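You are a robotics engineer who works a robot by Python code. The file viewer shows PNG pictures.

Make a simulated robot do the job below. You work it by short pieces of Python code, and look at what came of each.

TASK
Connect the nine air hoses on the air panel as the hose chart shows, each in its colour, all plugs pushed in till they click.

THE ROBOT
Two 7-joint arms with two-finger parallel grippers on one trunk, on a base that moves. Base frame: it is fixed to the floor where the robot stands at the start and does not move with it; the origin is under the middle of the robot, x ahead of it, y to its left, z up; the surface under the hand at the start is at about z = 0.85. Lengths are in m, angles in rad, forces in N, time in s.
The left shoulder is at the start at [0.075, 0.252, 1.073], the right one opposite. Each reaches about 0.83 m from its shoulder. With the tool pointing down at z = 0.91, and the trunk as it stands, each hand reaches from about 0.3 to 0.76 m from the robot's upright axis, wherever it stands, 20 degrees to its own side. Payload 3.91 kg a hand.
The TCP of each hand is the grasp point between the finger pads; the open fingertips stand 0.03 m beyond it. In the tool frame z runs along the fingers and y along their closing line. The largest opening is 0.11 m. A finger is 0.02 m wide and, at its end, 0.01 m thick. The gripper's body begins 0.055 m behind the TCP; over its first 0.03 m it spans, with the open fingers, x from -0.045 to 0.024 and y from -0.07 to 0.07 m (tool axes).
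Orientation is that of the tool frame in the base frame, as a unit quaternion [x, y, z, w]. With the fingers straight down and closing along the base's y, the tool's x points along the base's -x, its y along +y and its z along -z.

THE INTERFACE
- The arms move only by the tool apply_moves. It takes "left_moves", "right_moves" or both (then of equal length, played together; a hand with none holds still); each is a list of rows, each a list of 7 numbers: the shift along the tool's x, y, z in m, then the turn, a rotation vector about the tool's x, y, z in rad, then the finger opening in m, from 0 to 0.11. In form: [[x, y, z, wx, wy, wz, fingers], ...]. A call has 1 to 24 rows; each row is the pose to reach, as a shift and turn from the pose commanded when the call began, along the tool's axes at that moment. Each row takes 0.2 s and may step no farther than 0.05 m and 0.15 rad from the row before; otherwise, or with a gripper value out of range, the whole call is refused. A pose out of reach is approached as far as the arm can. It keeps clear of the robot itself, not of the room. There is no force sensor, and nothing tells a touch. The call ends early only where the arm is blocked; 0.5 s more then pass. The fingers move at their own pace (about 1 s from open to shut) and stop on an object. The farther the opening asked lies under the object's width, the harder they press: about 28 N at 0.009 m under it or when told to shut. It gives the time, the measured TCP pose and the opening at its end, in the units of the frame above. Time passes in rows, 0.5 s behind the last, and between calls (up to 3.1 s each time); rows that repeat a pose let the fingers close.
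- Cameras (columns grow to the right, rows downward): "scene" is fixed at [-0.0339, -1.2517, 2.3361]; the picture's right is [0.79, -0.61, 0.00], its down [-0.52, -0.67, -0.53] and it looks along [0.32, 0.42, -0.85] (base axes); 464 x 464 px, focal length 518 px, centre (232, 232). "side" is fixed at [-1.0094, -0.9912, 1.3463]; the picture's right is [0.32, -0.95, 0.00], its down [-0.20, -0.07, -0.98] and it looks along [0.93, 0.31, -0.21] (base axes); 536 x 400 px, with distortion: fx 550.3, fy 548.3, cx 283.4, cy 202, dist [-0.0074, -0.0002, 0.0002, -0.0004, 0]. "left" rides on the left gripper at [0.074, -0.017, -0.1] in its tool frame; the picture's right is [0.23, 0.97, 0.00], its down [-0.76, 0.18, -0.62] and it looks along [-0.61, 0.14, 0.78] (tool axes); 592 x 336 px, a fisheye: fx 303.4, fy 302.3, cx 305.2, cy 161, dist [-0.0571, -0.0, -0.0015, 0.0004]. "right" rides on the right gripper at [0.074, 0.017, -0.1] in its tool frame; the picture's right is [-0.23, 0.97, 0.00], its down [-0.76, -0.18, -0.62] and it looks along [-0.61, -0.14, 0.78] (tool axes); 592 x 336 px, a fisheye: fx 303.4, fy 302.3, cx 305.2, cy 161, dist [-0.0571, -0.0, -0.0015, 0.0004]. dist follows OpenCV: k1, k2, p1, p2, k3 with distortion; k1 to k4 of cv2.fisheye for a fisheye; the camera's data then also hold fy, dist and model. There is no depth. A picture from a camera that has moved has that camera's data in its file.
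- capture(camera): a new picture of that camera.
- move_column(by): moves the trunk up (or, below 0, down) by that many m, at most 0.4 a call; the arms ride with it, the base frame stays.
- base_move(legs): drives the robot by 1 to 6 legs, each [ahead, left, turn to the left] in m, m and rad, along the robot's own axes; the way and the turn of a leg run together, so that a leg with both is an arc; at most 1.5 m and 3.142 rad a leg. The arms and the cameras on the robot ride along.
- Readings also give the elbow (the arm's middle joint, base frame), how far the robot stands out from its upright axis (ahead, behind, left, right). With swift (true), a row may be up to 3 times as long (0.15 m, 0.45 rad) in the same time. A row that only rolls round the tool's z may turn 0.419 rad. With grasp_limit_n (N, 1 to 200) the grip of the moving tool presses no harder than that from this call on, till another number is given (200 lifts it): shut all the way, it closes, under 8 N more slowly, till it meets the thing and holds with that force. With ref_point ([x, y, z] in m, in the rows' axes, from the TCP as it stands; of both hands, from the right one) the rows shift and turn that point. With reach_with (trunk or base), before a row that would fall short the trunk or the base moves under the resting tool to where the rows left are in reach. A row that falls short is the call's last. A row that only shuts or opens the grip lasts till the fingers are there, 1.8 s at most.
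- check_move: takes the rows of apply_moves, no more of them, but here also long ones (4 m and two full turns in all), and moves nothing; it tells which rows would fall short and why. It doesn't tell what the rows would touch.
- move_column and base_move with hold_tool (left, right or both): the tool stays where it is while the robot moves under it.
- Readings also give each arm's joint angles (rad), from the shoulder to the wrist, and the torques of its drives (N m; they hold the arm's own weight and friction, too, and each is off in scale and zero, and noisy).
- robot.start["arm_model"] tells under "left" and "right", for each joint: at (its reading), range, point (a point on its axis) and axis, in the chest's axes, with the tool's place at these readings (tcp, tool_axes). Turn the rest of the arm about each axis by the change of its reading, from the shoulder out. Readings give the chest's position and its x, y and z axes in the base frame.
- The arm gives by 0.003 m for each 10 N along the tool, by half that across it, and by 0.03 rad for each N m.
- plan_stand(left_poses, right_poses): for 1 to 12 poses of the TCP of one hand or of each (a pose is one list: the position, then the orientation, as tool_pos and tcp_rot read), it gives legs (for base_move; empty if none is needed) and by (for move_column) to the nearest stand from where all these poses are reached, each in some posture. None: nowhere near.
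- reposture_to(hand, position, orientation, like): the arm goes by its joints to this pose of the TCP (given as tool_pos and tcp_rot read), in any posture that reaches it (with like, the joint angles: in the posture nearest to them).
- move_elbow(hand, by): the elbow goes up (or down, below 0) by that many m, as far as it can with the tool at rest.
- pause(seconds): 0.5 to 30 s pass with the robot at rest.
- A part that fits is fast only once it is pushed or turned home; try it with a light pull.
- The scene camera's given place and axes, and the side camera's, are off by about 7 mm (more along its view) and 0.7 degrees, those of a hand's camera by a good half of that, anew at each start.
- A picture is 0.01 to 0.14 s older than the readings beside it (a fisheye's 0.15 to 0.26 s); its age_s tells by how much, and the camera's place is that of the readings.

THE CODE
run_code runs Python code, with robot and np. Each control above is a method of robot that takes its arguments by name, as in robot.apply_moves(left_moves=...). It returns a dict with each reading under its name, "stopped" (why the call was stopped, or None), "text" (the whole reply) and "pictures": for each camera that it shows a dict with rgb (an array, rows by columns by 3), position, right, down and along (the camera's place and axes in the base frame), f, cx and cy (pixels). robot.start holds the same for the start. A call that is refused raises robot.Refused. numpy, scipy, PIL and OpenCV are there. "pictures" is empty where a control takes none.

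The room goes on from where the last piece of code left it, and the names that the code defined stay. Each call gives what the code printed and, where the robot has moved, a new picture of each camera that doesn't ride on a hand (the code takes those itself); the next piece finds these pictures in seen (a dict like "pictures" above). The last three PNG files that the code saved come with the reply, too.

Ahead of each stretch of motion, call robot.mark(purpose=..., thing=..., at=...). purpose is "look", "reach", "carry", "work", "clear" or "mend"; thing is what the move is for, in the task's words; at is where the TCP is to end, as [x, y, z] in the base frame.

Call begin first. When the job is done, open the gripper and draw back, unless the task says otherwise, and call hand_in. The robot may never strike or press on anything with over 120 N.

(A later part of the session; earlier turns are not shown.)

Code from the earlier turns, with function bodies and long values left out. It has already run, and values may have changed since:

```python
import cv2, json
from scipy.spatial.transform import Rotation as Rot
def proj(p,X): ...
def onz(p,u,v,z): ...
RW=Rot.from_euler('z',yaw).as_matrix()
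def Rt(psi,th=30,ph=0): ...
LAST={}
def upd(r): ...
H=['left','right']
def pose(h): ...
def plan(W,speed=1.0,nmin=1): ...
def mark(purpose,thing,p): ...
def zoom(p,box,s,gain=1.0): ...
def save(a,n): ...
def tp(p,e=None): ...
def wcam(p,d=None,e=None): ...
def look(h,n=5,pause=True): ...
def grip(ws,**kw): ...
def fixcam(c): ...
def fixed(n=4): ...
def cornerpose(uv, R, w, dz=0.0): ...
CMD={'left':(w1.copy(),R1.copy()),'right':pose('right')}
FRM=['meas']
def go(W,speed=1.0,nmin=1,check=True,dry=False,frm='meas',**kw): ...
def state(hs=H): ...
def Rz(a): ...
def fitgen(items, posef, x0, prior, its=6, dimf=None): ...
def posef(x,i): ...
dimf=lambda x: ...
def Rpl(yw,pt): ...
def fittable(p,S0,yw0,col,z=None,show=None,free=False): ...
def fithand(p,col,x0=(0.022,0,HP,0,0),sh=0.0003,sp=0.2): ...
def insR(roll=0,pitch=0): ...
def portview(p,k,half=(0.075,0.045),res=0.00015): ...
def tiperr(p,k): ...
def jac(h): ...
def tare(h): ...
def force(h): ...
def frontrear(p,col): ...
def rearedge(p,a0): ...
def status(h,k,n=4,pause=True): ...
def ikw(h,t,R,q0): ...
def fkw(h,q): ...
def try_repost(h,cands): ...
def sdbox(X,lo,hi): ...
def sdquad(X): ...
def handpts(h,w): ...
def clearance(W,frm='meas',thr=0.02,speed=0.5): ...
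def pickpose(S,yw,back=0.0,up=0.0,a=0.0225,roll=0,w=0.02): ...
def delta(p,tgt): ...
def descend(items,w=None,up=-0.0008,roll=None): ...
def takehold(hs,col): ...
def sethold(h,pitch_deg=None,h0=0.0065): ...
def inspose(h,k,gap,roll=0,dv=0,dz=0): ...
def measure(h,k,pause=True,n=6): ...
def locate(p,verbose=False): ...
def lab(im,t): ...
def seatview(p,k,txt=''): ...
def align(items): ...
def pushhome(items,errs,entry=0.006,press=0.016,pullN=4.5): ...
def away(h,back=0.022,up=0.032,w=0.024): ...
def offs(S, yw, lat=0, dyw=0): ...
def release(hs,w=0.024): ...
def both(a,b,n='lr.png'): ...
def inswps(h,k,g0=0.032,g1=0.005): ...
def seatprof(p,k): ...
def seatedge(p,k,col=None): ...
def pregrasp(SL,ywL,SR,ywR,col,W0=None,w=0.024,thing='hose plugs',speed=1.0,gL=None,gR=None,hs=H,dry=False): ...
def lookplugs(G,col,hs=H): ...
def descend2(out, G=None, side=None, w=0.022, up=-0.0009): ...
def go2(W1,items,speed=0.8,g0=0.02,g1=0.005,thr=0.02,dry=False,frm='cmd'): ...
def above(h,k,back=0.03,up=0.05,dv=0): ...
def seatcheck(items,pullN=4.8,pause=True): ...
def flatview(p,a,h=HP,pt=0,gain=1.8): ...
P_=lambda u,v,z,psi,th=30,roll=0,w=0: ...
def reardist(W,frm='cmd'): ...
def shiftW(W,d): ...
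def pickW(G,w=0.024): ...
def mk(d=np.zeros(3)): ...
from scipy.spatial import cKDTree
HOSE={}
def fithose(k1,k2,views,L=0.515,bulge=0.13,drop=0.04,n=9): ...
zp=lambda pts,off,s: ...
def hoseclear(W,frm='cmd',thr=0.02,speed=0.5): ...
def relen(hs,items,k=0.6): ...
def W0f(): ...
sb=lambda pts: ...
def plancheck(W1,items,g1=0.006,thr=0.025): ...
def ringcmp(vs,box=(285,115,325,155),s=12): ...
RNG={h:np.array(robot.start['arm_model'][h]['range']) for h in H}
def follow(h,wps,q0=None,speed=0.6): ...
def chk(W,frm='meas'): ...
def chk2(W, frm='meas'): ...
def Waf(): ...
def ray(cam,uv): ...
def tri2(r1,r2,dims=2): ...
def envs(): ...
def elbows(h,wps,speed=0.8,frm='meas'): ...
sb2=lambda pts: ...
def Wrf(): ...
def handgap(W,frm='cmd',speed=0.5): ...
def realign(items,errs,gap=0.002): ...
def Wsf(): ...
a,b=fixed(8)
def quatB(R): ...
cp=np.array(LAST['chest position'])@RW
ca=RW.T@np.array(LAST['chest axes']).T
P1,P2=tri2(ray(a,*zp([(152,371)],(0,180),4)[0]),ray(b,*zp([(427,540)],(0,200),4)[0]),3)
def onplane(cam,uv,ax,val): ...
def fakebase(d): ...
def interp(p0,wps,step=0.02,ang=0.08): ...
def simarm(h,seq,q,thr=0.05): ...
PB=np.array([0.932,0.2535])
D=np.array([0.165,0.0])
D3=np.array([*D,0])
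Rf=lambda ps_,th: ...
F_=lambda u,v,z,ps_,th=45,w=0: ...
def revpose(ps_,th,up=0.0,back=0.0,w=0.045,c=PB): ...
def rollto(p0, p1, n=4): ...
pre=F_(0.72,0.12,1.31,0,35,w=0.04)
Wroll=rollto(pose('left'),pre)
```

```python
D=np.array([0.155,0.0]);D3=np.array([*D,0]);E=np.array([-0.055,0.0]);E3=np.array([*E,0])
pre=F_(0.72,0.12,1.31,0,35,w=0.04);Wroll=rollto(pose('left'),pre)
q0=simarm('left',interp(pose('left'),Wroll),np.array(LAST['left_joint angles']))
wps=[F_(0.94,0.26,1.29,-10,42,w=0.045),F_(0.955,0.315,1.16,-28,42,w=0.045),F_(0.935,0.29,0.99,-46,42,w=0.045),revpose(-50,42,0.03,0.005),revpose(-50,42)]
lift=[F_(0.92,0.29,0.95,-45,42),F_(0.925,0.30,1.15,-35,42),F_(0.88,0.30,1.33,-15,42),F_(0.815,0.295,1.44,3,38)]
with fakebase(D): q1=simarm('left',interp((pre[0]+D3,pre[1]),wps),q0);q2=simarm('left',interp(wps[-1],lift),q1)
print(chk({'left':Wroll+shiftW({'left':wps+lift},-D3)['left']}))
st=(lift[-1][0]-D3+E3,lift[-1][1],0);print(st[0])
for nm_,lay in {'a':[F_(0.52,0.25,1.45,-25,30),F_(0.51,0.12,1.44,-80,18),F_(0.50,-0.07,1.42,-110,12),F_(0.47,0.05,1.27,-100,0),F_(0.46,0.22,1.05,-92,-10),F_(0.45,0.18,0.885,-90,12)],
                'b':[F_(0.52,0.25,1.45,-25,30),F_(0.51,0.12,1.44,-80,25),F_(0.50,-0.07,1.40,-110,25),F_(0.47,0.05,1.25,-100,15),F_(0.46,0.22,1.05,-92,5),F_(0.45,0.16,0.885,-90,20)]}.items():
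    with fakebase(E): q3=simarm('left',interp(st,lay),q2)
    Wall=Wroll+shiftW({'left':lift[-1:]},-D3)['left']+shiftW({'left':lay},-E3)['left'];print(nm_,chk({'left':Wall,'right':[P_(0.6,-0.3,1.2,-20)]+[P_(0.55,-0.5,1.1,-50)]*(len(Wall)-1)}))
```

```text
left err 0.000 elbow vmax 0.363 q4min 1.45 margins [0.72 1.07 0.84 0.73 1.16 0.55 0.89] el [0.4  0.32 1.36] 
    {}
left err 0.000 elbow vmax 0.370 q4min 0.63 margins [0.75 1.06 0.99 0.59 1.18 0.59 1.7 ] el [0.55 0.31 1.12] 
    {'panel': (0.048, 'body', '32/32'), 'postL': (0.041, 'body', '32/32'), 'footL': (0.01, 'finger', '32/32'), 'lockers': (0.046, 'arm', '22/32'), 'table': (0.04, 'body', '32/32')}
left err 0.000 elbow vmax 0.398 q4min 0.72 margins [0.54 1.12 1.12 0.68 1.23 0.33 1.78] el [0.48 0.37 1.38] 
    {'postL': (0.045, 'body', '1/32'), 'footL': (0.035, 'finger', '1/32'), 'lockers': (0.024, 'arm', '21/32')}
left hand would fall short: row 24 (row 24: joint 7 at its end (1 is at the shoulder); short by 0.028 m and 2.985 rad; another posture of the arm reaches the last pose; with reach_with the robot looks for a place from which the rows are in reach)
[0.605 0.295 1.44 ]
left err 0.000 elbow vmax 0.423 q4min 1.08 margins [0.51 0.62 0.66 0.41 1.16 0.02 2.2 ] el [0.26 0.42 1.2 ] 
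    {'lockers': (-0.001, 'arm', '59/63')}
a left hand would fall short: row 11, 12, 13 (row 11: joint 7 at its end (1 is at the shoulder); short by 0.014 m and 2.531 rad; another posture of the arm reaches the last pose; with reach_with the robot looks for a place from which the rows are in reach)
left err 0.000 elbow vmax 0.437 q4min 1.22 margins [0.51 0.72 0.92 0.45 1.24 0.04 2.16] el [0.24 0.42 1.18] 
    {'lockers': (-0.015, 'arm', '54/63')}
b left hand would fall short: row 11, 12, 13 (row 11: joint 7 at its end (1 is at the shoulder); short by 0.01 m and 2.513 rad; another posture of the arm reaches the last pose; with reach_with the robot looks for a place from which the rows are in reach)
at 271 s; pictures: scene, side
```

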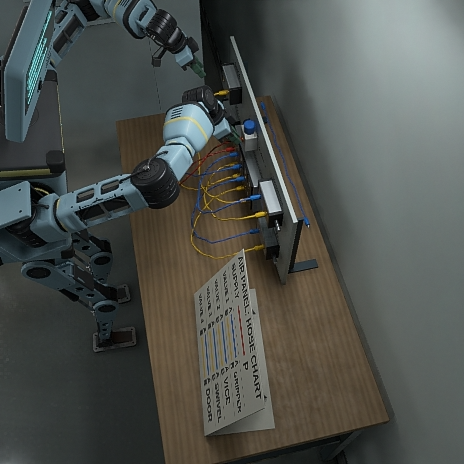

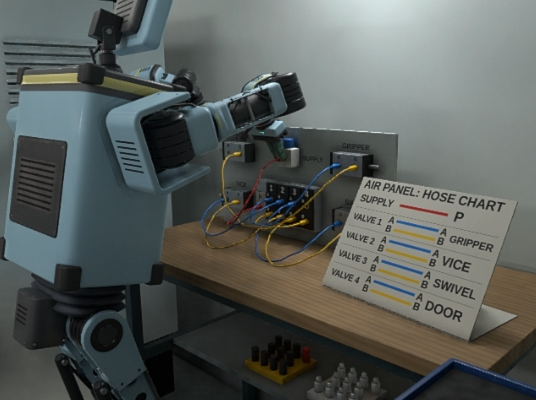

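```python
def W1f():
    Wr=rollto(pose('left'),pre,6)[:5]
    return {'left':Wr,'right':[away('right',0.02,0.035),P_(0.665,-0.15,1.215,-6,w=0.024),P_(0.59,-0.30,1.24,-28,27,w=0.024),P_(0.52,-0.47,1.235,-52,22,w=0.024),P_(0.50,-0.55,1.23,-60,20,w=0.024)]}
W=W1f();print(handgap(W,'meas'),elbows('left',W['left']).max());clearance(W,thr=0.05);hoseclear(W,frm='meas');t_=chk(W);print(t_);FRM[0]='meas';print(plan(W,1.0)[2])
with fakebase(D):
    for h in H:
        q=np.array(LAST[h+'_joint angles'])
        simarm(h,[(W[h][-1][0]+D3,W[h][-1][1],0.03)],q,0.09)
```

```text
(np.float64(0.107), 17, 52) 0.363
left clear: {} end q [ 2.24  0.67 -1.59  1.46 -1.66  1.45  0.27] el [0.4  0.32 1.37]
right clear: {'panel': (0.049, 'finger', '1/52'), 'supply': (0.006, 'finger', '1/52'), 'plugS': (-0.006, 'finger', '2/52')} end q [ 2.48  1.31 -1.82  2.08 -1.55  1.94 -1.4 ] el [ 0.25 -0.69  1.31]
left hoses: {}
right hoses: {}
every row is in reach
26
left err 0.000 elbow vmax 0.315 q4min 1.46 margins [0.72 1.07 0.97 1.05 1.2  0.56 2.74] el [0.55 0.32 1.37] 
    {'panel': (0.078, 'finger', '1/1')}
right err 0.000 elbow vmax -0.687 q4min 2.08 margins [0.48 1.26 0.74 0.43 1.31 0.07 1.61] el [ 0.4  -0.69  1.31] 
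    {'chart': (0.082, 'finger', '1/1')}
at 271 s; pictures: scene, side
```

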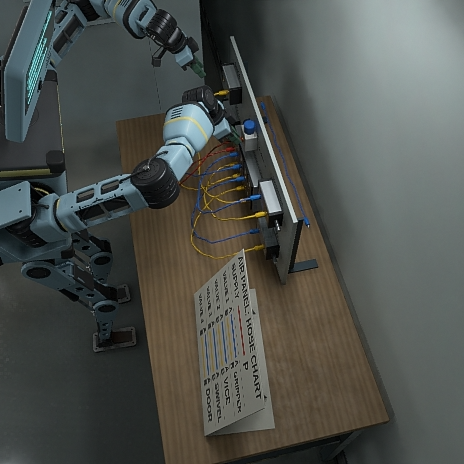

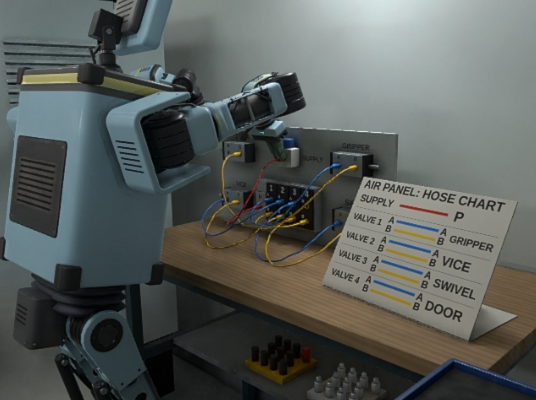

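```python
for l_,r_ in [((125,340),(502,385)),((212,438),(502,425))]:
    (o,d1),(o,d2)=[ray(b,*uv) for uv in zp([l_,r_],(0,200),4)];n1=d1[:2]/np.linalg.norm(d1[:2]);n2=d2[:2]/np.linalg.norm(d2[:2]);m=(n1+n2)/np.linalg.norm(n1+n2);L_=(-0.122-o[1])/m[1];c=o[:2]+m*L_;r=L_*np.sin(np.arccos(n1@n2)/2)
    print('centre',c.round(3),'r',round(r,3),'front',round(c[0]+r,3),'z',(o[2]+d2[2]/np.linalg.norm(d2[:2])*L_).round(3))
def W1f():
    Wr=rollto(pose('left'),pre,7)[:5]
    return {'left':Wr,'right':[away('right',0.02,0.035),P_(0.665,-0.15,1.215,-6,w=0.024),P_(0.59,-0.30,1.24,-28,27,w=0.024),P_(0.52,-0.47,1.235,-52,22,w=0.024),P_(0.50,-0.55,1.23,-60,22,w=0.024)]}
mark('clear','red plug in SUPPLY',away('right',0.02,0.035)[0]);release(('right',))
W=W1f();mark('reach','last blue hose behind the panel',W['left'][-1][0]);go(W)
a,b=fixed(6);save(np.hstack([zoom(a,(150,80,290,280),5,1.3),cv2.resize(zoom(b,(190,120,380,310),5,1.4),(1000,1000))]),'sc.png')
```

```text
centre [ 0.055 -0.122] r 0.102 front 0.157 z 0.848
centre [ 0.076 -0.122] r 0.082 front 0.158 z 0.819
right moved mm [-2.  -0.2  0.2] asked [ 2. -0.  0.]
right [ 0.7259 -0.1225  1.1471] [-0.1  0.   0.3] err [-1.9  0.5  2.3] [5. 1. 3.] w 0.0236 q [ 2.05  0.14 -1.78  1.3  -1.75  1.28 -1.92] el [ 0.47 -0.39  1.33] tq [20.64, 0.81, 8.25, -2.1, -0.57, 0.18, 0.08]
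rows 24 t 277.2
left [0.7181 0.1207 1.3109] [104.6  45.6 -37.9] err [-1.9  0.7  0.9] [-0.  4. -0.] w 0.0405 q [ 2.24  0.67 -1.59  1.45 -1.65  1.46 -0.12] el [0.39 0.32 1.37] tq [17.82, -2.65, 7.43, -2.41, -0.36, -0.39, 0.04]
right [ 0.5004 -0.5504  1.2319] [-59.9   8.    0. ] err [ 0.4 -0.4  1.9] [ 1. -0.  1.] w 0.0236 q [ 2.49  1.3  -1.83  2.09 -1.58  1.94 -1.39] el [ 0.24 -0.69  1.31] tq [10.02, -7.83, 7.93, -2.11, -0.59, 0.41, 0.11]
at 277 s; pictures: scene, side, sc.png
```

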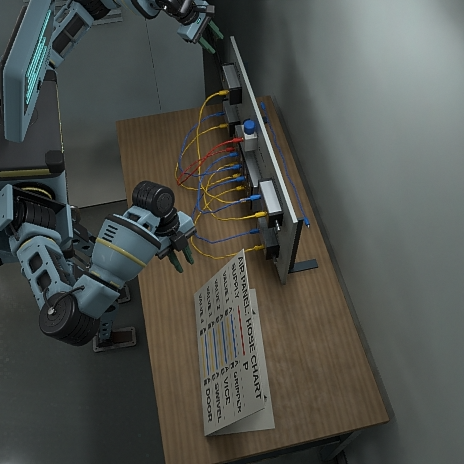

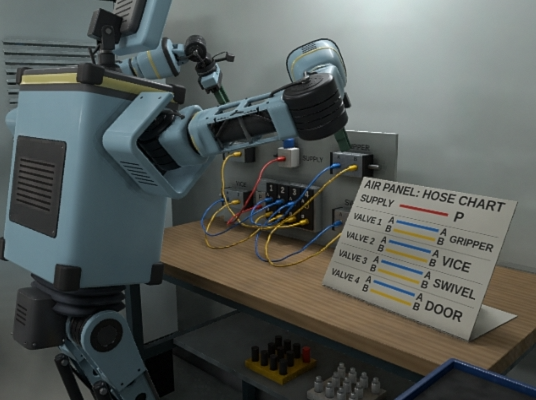

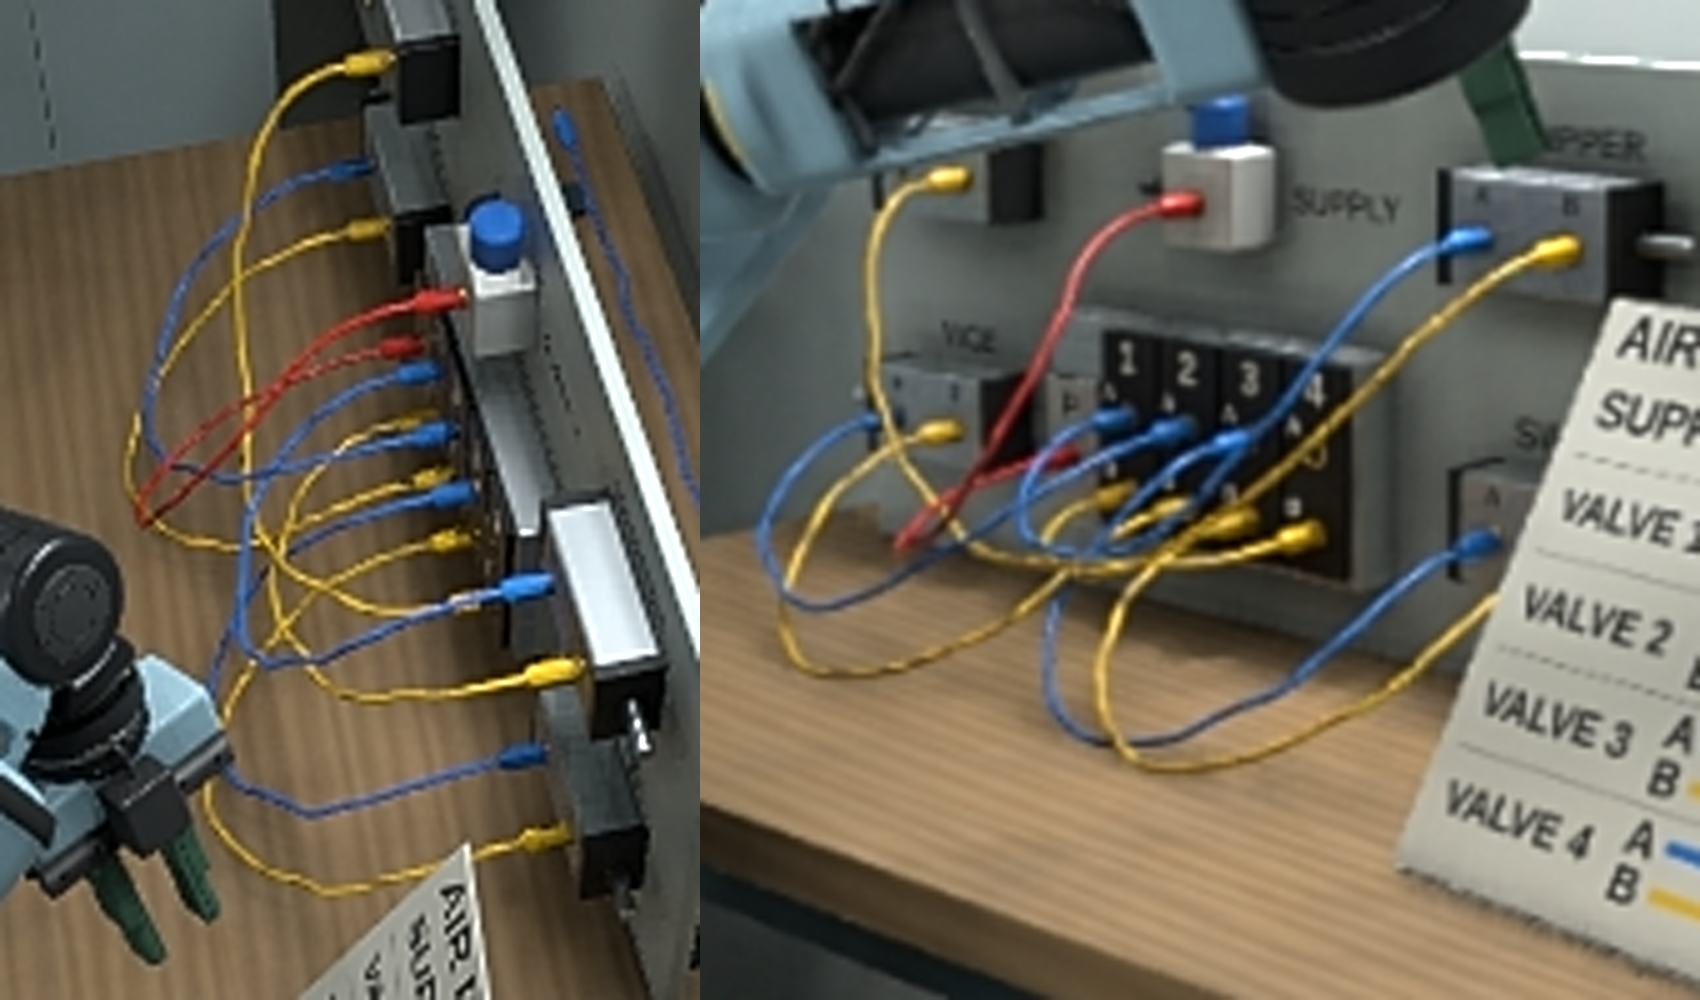

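```python
fithose('P','S',[(a,zp([(350,355),(300,372),(240,405),(185,450),(150,495),(142,522),(180,495),(240,435),(290,378),(345,328),(390,306)],(150,80),5)),(b,sb([(1020,468),(975,480),(940,500),(900,548),(945,510),(990,445),(1040,365),(1075,280),(1110,228)]))],bulge=0.2,drop=0.06)
fithose('4B','dB',[(a,zp([(410,612),(360,608),(300,583),(265,540),(250,480),(245,400),(238,300),(245,210),(260,140),(295,88),(330,70)],(150,80),5)),(b,sb([(1250,553),(1200,566),(1140,572),(1080,572),(1000,560),(950,520),(905,465),(878,400),(870,300),(878,225),(905,188)]))])
mark('reach','last blue hose behind the panel',pose('left')[0]+D3)
r=upd(robot.base_move(legs=[[0.155,0.0,0.0]]));print(r['stopped'],LAST['robot x, y, heading'],(np.array(LAST['chest position'])@RW).round(3),LAST['stands out'])
for h in H: CMD[h]=pose(h)
state()
q0=np.array(LAST['left_joint angles'])
wps=[F_(0.94,0.26,1.29,-10,42,w=0.045),F_(0.955,0.315,1.16,-28,42,w=0.045),F_(0.935,0.29,0.99,-46,42,w=0.045),revpose(-50,42,0.035,0.005)]
simarm('left',interp(pose('left'),wps+[revpose(-50,42)]),q0,0.06);print(chk({'left':wps+[revpose(-50,42)]}))
p=look('left',4,False);save(zoom(p,(0,0,592,336),2),'lr.png')
```

```text
P S cost 3.3
[[0.728, -0.011, 0.949], [0.677, -0.014, 0.949], [0.627, -0.029, 0.945], [0.582, -0.051, 0.936], [0.548, -0.089, 0.939], [0.539, -0.13, 0.966], [0.568, -0.142, 1.005], [0.604, -0.141, 1.042], [0.639, -0.132, 1.08], [0.678, -0.122, 1.111], [0.728, -0.124, 1.121]]
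4B dB cost 3.0
[[0.727, -0.219, 0.931], [0.677, -0.206, 0.926], [0.637, -0.174, 0.924], [0.618, -0.126, 0.921], [0.618, -0.075, 0.925], [0.625, -0.027, 0.945], [0.631, 0.016, 0.974], [0.641, 0.044, 1.017], [0.656, 0.064, 1.063], [0.681, 0.082, 1.104], [0.729, 0.087, 1.12]]
None [0.2018, -0.23, -0.416] [ 0.281 -0.12   1.247] [0.631, 0.28, 0.503, 0.636]
left [0.8699 0.1244 1.3102] [104.5  45.5 -38.2] err [0. 0. 0.] [0. 0. 0.] w 0.0405 q [ 2.24  0.67 -1.59  1.45 -1.65  1.46 -0.12] el [0.55 0.32 1.37] tq [17.43, -2.44, 7.56, -2.68, -0.36, -0.51, 0.08]
right [ 0.6529 -0.5497  1.2319] [-59.9   8.    0.1] err [0. 0. 0.] [0. 0. 0.] w 0.0236 q [ 2.49  1.3  -1.83  2.09 -1.58  1.94 -1.39] el [ 0.4  -0.69  1.32] tq [10.32, -7.96, 7.66, -1.84, -0.58, 0.25, 0.14]
left err 0.000 elbow vmax 0.368 q4min 0.58 margins [0.74 1.03 0.98 0.55 1.21 0.57 1.69] el [0.55 0.31 1.12] 
    {'panel': (0.048, 'body', '34/34'), 'postL': (0.041, 'body', '34/34'), 'footL': (0.01, 'finger', '34/34'), 'lockers': (0.046, 'arm', '23/34'), 'table': (0.04, 'body', '34/34')}
every row is in reach
at 279 s; pictures: scene, side, lr.png
```

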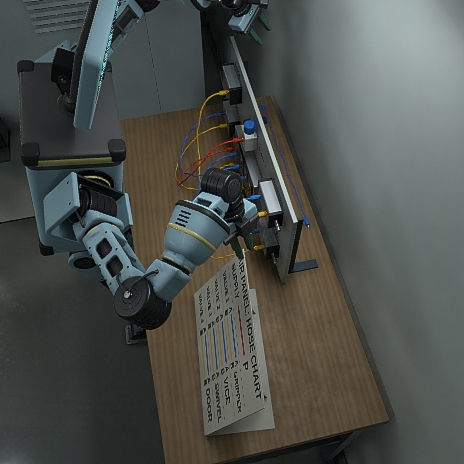

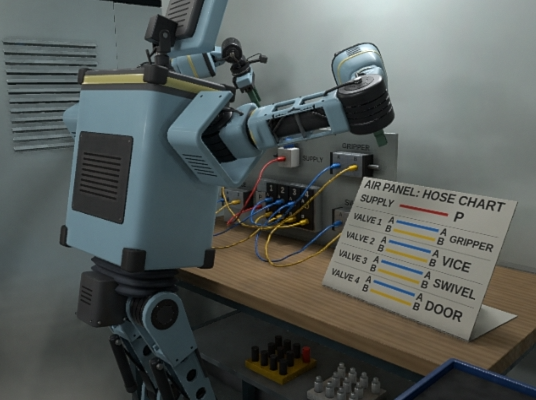

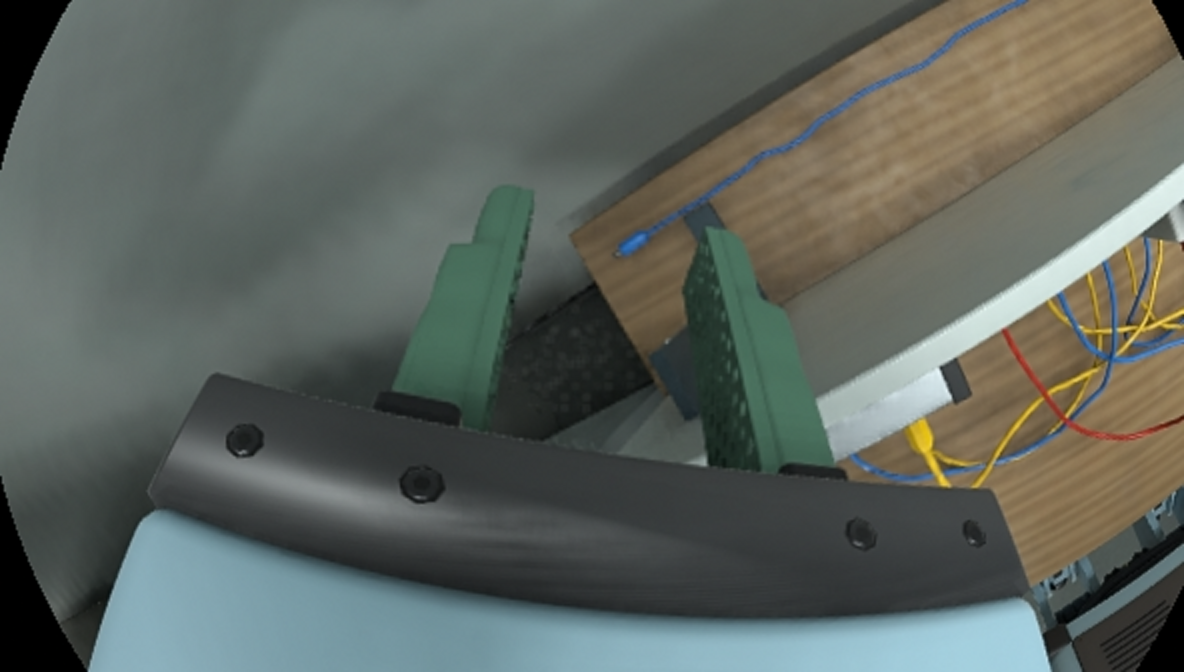

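```python
cl=wcam(p);print('plug',[onz(cl,*uv,0.8565).round(4) for uv in zp([(622,250),(645,236)],(0,0),2)],'corner',onz(cl,*zp([(571,236)],(0,0),2)[0],0.85).round(3),'foot',[onz(cl,*uv,0.855).round(3) for uv in zp([(684,217),(710,203)],(0,0),2)])
im=zoom(p,(240,60,480,260),5,1.5)
def drawbox(im,cam,lo,hi,off,s,col=(255,0,255)):
    import itertools
    V=np.array(list(itertools.product(*zip(lo,hi))))
    for i in range(8):
        for j in range(i):
            if (V[i]!=V[j]).sum()==1: cv2.polylines(im,[(((proj(cam,np.linspace(V[i],V[j],12))-off)+0.5)*s).round().astype(np.int32)],False,col,1,cv2.LINE_AA)
B=envs()
for k in ('panel','postL','footL'): drawbox(im,cl,*B[k],(240,60),5)
save(im,'a.png')
```

```text
plug [array([0.9355, 0.2665, 0.8565]), array([0.9346, 0.2386, 0.8565])] corner [0.978 0.308 0.85 ] foot [array([0.93 , 0.195, 0.855]), array([0.928, 0.166, 0.855])]
at 279 s; pictures: a.png
```

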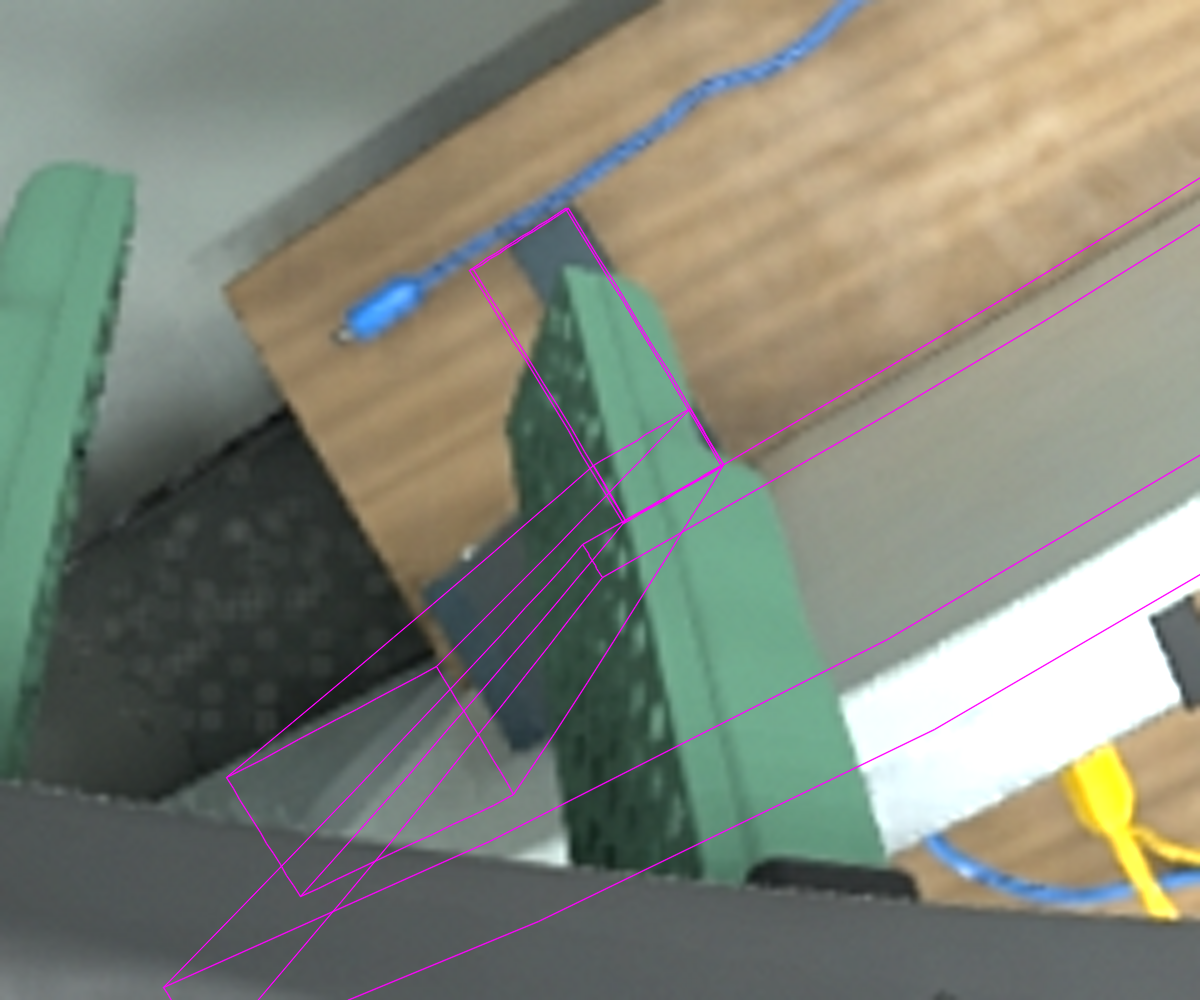

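```python
PB=np.array([0.935,0.254]);gp=revpose(-48,42,c=PB)
wps=[F_(0.94,0.26,1.295,-10,42,w=0.045),F_(0.955,0.315,1.16,-28,42,w=0.045),F_(0.935,0.29,0.99,-45,42,w=0.045),revpose(-48,42,0.03,0.005,c=PB)]
simarm('left',interp(pose('left'),wps+[gp]),q0,0.06);t_=chk({'left':wps+[gp]});print(t_)
if 'short' not in t_:
    mark('reach','last blue hose behind the panel',wps[-1][0]);go({'left':wps},speed=0.75);print(LAST['stands out'],(np.array(LAST['chest position'])@RW).round(3))
    p=look('left',6);S4,y4,im=fittable(p,(0.9355,0.2675),np.radians(89),'b');save(im,'a.png');save(zoom(p,(0,0,592,336),2),'lr.png')
```

```text
left err 0.000 elbow vmax 0.368 q4min 0.61 margins [0.74 1.04 0.98 0.57 1.21 0.57 1.73] el [0.55 0.31 1.12] 
    {'panel': (0.048, 'body', '34/34'), 'postL': (0.043, 'body', '34/34'), 'footL': (0.01, 'finger', '34/34'), 'lockers': (0.047, 'arm', '22/34'), 'table': (0.04, 'body', '34/34')}
every row is in reach
rows 28 t 285.6
left [0.9213 0.2656 0.9072] [132.2  72.1   0.1] err [-1.2 -2.2 -1.8] [-1. -0.  0.] w 0.0453 q [ 1.32  0.73 -1.28  0.77 -1.1   0.9  -1.15] el [0.54 0.33 1.13] tq [18.83, 3.44, 5.98, 0.65, 0.48, -0.25, 0.06]
[0.687, 0.28, 0.554, 0.636] [ 0.281 -0.121  1.247]
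left shoulder [0.9334 0.2634 0.8568] yaw 90.6 pitch 0.0 rms 0.32 133 | in hand mm [38.7 -7.7  5.4] yaw -70.7
at 286 s; pictures: scene, side, a.png, lr.png
```

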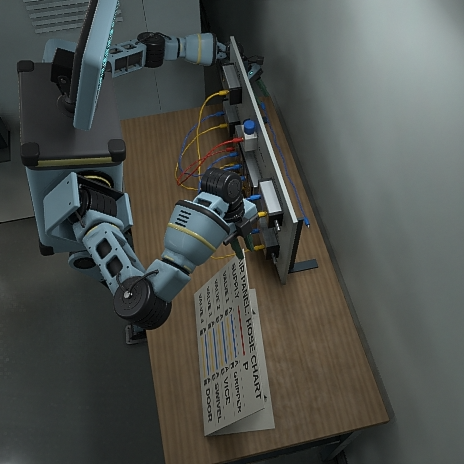

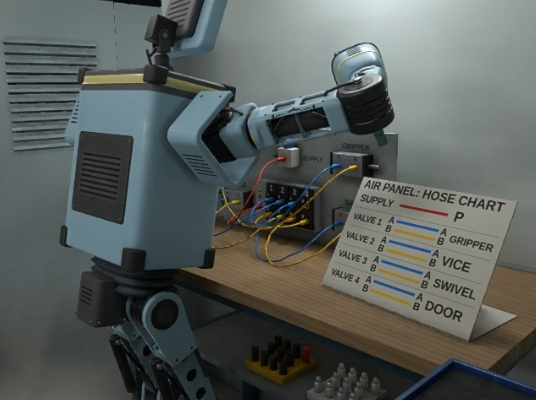

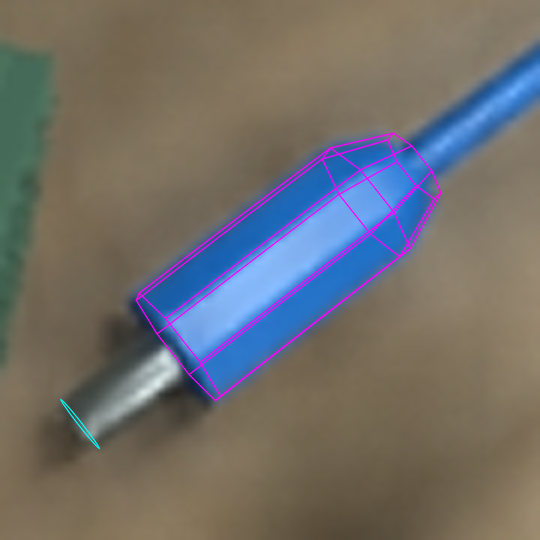

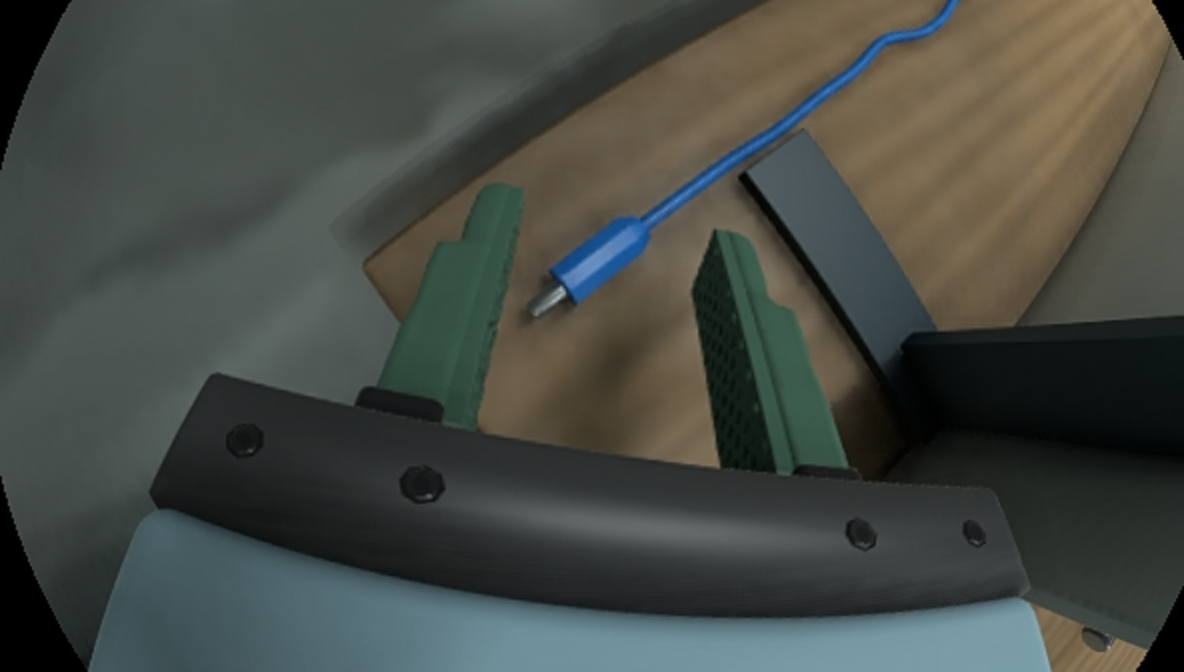

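```python
PB=np.array([0.9335,0.2515]);gp=revpose(-50,42,up=0.0005,back=-0.001,c=PB);tare('left');CMD['left']=tp(p)
go({'left':[revpose(-50,42,0.012,0.0,c=PB),gp]},frm='cmd',nmin=3);force('left')
grip({'left':0.0});p=look('left',6);force('left');t,R=tp(p);print('corner',(t+R@np.array([-0.01,0,0.03])).round(4));save(zoom(p,(150,0,450,260),4),'lr.png')
```

```text
rows 3 t 287.0
left [0.9256 0.261  0.8805] [130.2  72.2   0.2] err [ 0.3 -0.2  1. ] [-4. -1.  0.] w 0.0453 q [ 1.3   0.62 -1.25  0.57 -1.07  0.94 -1.31] el [0.56 0.3  1.12] tq [18.72, 4.59, 4.32, 0.72, 0.48, -0.33, 0.17]
left pushes with N [-0.4  0.5 -0.4]
grip {'left': 0.0118} None
left pushes with N [-0.5  0.  -1. ]
corner [0.9331 0.2516 0.8517]
at 288 s; pictures: scene, side, lr.png
```

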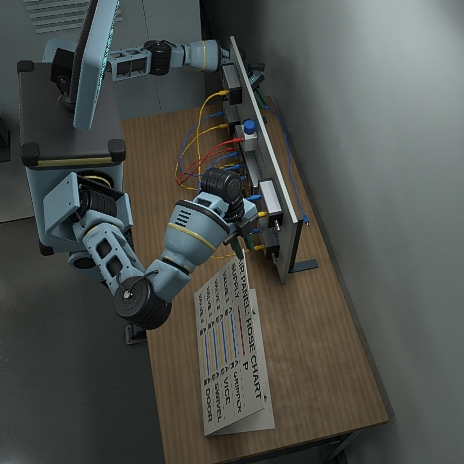

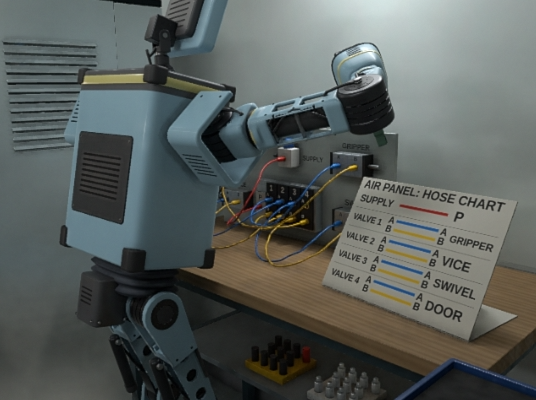

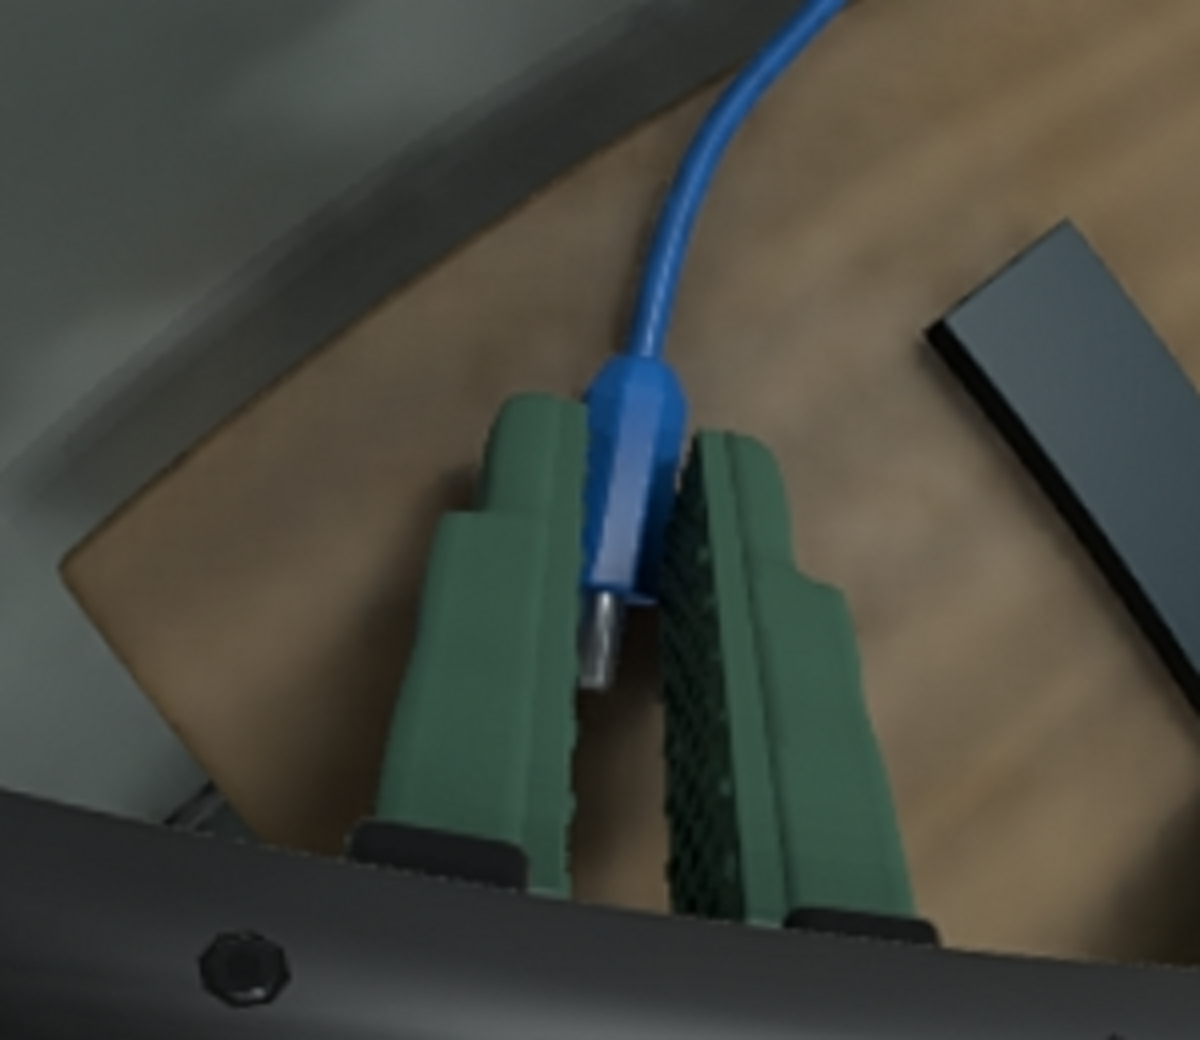

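```python
lift=[F_(0.912,0.278,0.93,-50,40),F_(0.885,0.298,1.13,-50,30),F_(0.85,0.298,1.31,-35,32),F_(0.805,0.29,1.445,-3,36)]
q1=np.array(LAST['left_joint angles']);simarm('left',interp(pose('left'),lift),q1,0.06);t_=chk({'left':lift},'cmd');print(t_);e=elbows('left',lift);print(e)
if 'short' not in t_ and e.max()<0.40:
    mark('carry','last blue hose out from behind the panel',lift[-1][0]);go({'left':lift},speed=0.7,frm='cmd');print(LAST['stands out'])
    p=look('left',4);a,b=fixed(4);save(zoom(p,(0,0,592,336),2),'lr.png');save(np.hstack([zoom(a,(180,0,330,200),5,1.5),zoom(b,(180,0,380,200),5,1.2)]),'sc.png')
```

```text
left err 0.000 elbow vmax 0.391 q4min 0.68 margins [0.57 1.08 1.18 0.64 1.26 0.28 1.77] el [0.48 0.37 1.38] 
    {'panel': (0.037, 'body', '16/32'), 'postL': (0.042, 'body', '1/32'), 'footL': (0.032, 'finger', '1/32'), 'lockers': (0.031, 'arm', '20/32'), 'table': (0.059, 'body', '1/32')}
every row is in reach
[0.323 0.34  0.354 0.364 0.372 0.378 0.381 0.383 0.382 0.387 0.389 0.389 0.388 0.386 0.386 0.385 0.382 0.38  0.376 0.373 0.37 ]
rows 24 t 293.5
left [0.8065 0.2901 1.4476] [177.3  65.8   0.4] err [1.5 0.1 2.6] [-3.  4. -1.] w 0.0117 q [ 2.39  0.87 -1.38  1.22 -1.6   1.74  0.3 ] el [0.48 0.37 1.39] tq [14.97, -5.52, 5.89, -1.22, -0.05, -0.75, 0.03]
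[0.555, 0.28, 0.555, 0.636]
at 299 s; pictures: scene, side, lr.png, sc.png
```

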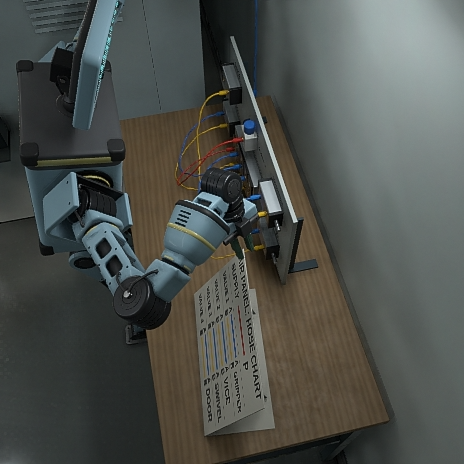

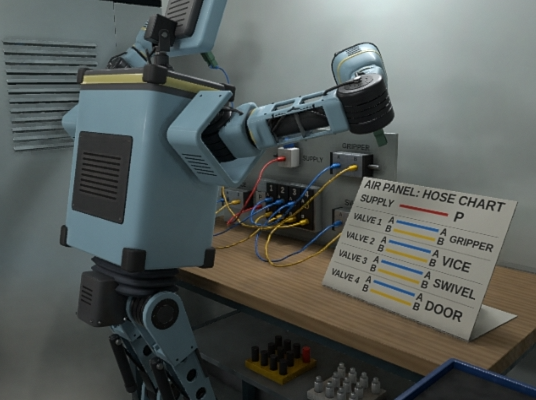

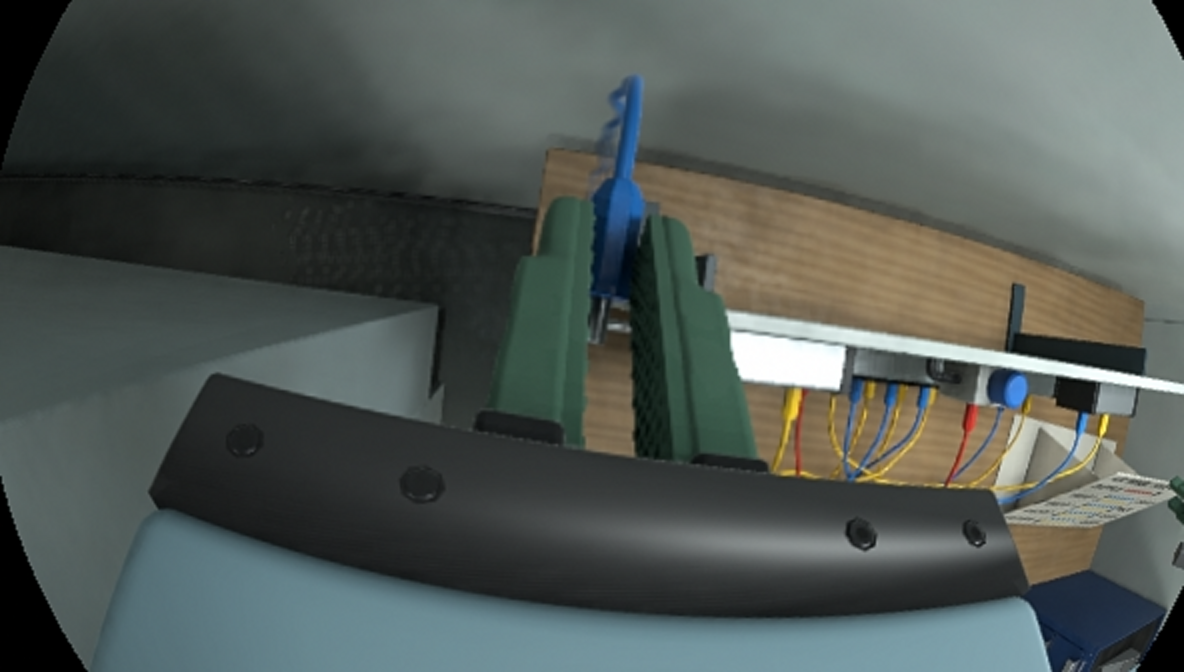

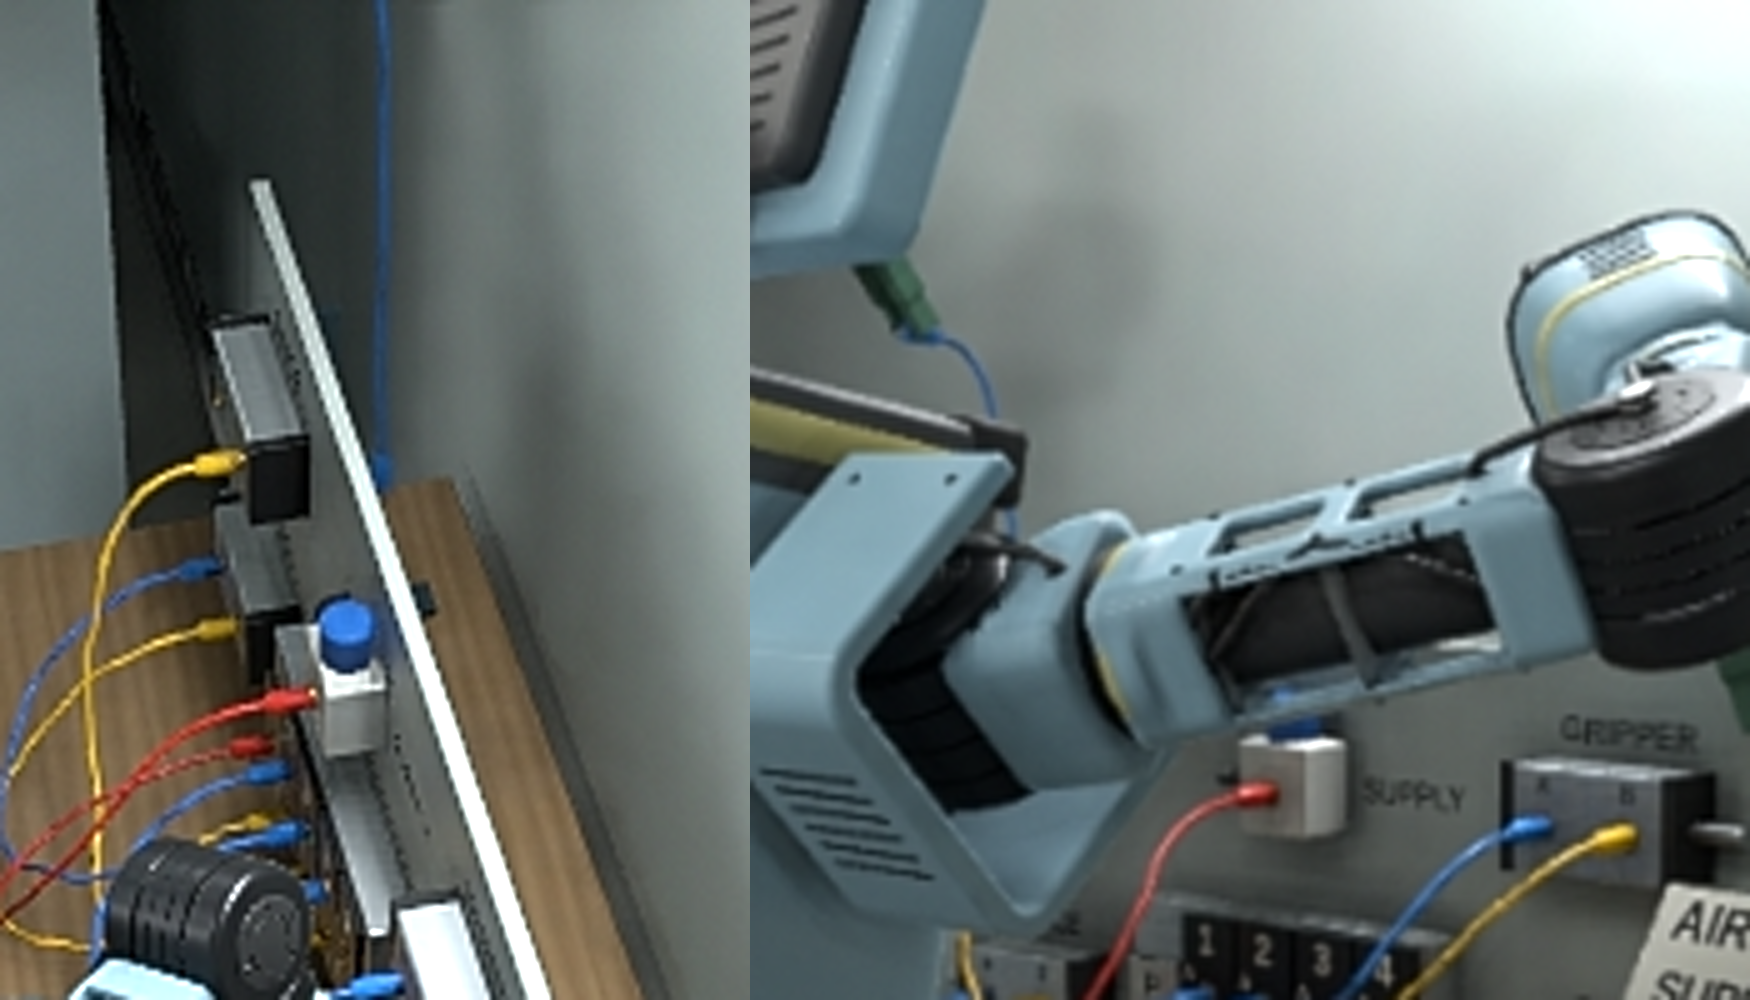

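```python
print(onplane(a,(256.6,95),1,0.285))
mark('carry','last blue hose to the front of the bench',pose('left')[0]+[-0.21,-0.08,0])
r=upd(robot.base_move(legs=[[-0.14,0.0,0.0],[-0.07,-0.08,0.0]]));print(r['stopped'],LAST['robot x, y, heading'],(np.array(LAST['chest position'])@RW).round(3),LAST['stands out'])
for h in H: CMD[h]=pose(h)
state()
```

```text
[0.913 0.285 0.883]
None [-0.0155, -0.2145, -0.419] [ 0.072 -0.202  1.248] [0.556, 0.28, 0.556, 0.635]
left [0.5991 0.2087 1.4464] [177.3  65.7   0.6] err [0. 0. 0.] [0. 0. 0.] w 0.0117 q [ 2.39  0.87 -1.38  1.22 -1.6   1.74  0.3 ] el [0.28 0.29 1.39] tq [14.67, -6.21, 5.87, -1.07, -0.07, -0.71, 0.03]
right [ 0.4459 -0.6302  1.232 ] [-60.   8.   0.] err [0. 0. 0.] [0. 0. 0.] w 0.0236 q [ 2.48  1.3  -1.83  2.09 -1.58  1.94 -1.39] el [ 0.19 -0.77  1.31] tq [10.25, -7.79, 7.66, -1.8, -0.49, 0.39, 0.15]
at 302 s; pictures: scene, side
```

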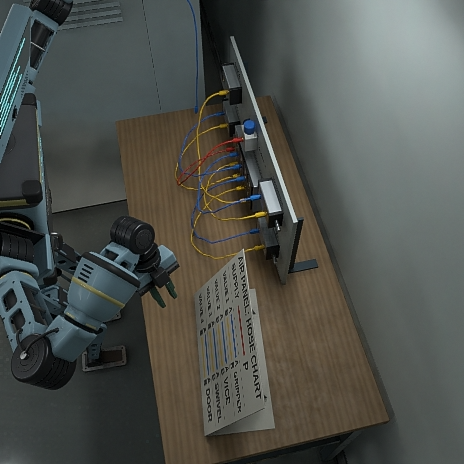

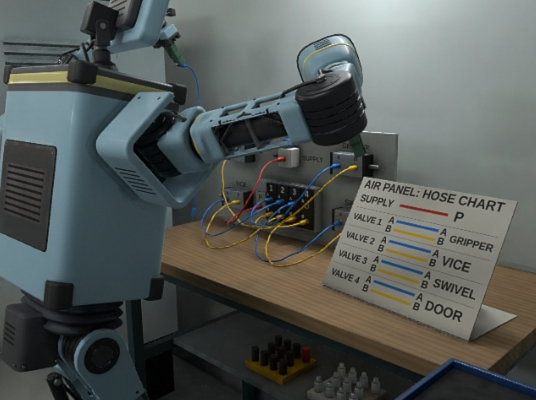

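```python
trav=[F_(0.52,0.215,1.465,-8,34),F_(0.465,0.19,1.465,-45,34),F_(0.45,0.05,1.46,-85,36),F_(0.45,-0.22,1.44,-92,40)]
lay=[F_(0.45,-0.20,1.39,-92,40),F_(0.45,-0.11,1.29,-91,38),F_(0.45,0.03,1.14,-90,34),F_(0.45,0.125,1.0,-90,32),F_(0.45,0.168,0.90,-90,32)]
q1=np.array(LAST['left_joint angles']);simarm('left',interp(pose('left'),trav+lay),q1,0.08);print(chk({'left':trav+lay}));print(elbows('left',trav+lay))
print(handgap({'left':trav+lay},'meas'))
ims=[]
for i in range(5):
    b=fixcam('side');ims.append(zoom(b,(150,120,250,260),3,1.3))
save(np.hstack(ims),'sd.png')
```

```text
left err 0.000 elbow vmax 0.370 q4min 1.25 margins [0.5  0.74 1.02 0.43 1.28 0.06 1.59] el [0.19 0.37 1.19] 
    {'lockers': (0.052, 'arm', '67/73'), 'table': (0.073, 'body', '73/73')}
every row is in reach
[0.294 0.3   0.306 0.31  0.314 0.317 0.32  0.323 0.325 0.327 0.328 0.329 0.329 0.329 0.328 0.327 0.325 0.323 0.32  0.316 0.31  0.304 0.296 0.287 0.278 0.267
 0.252 0.233 0.211 0.188 0.167 0.15  0.14  0.141 0.16  0.18  0.199 0.219 0.238 0.256 0.272 0.287 0.301 0.313 0.324 0.333 0.342 0.348 0.354 0.358 0.362 0.365
 0.367 0.368 0.369 0.37  0.37  0.37  0.369 0.369 0.368 0.367 0.365]
(np.float64(0.259), 53, 100)
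at 306 s; pictures: scene, side, sd.png
```

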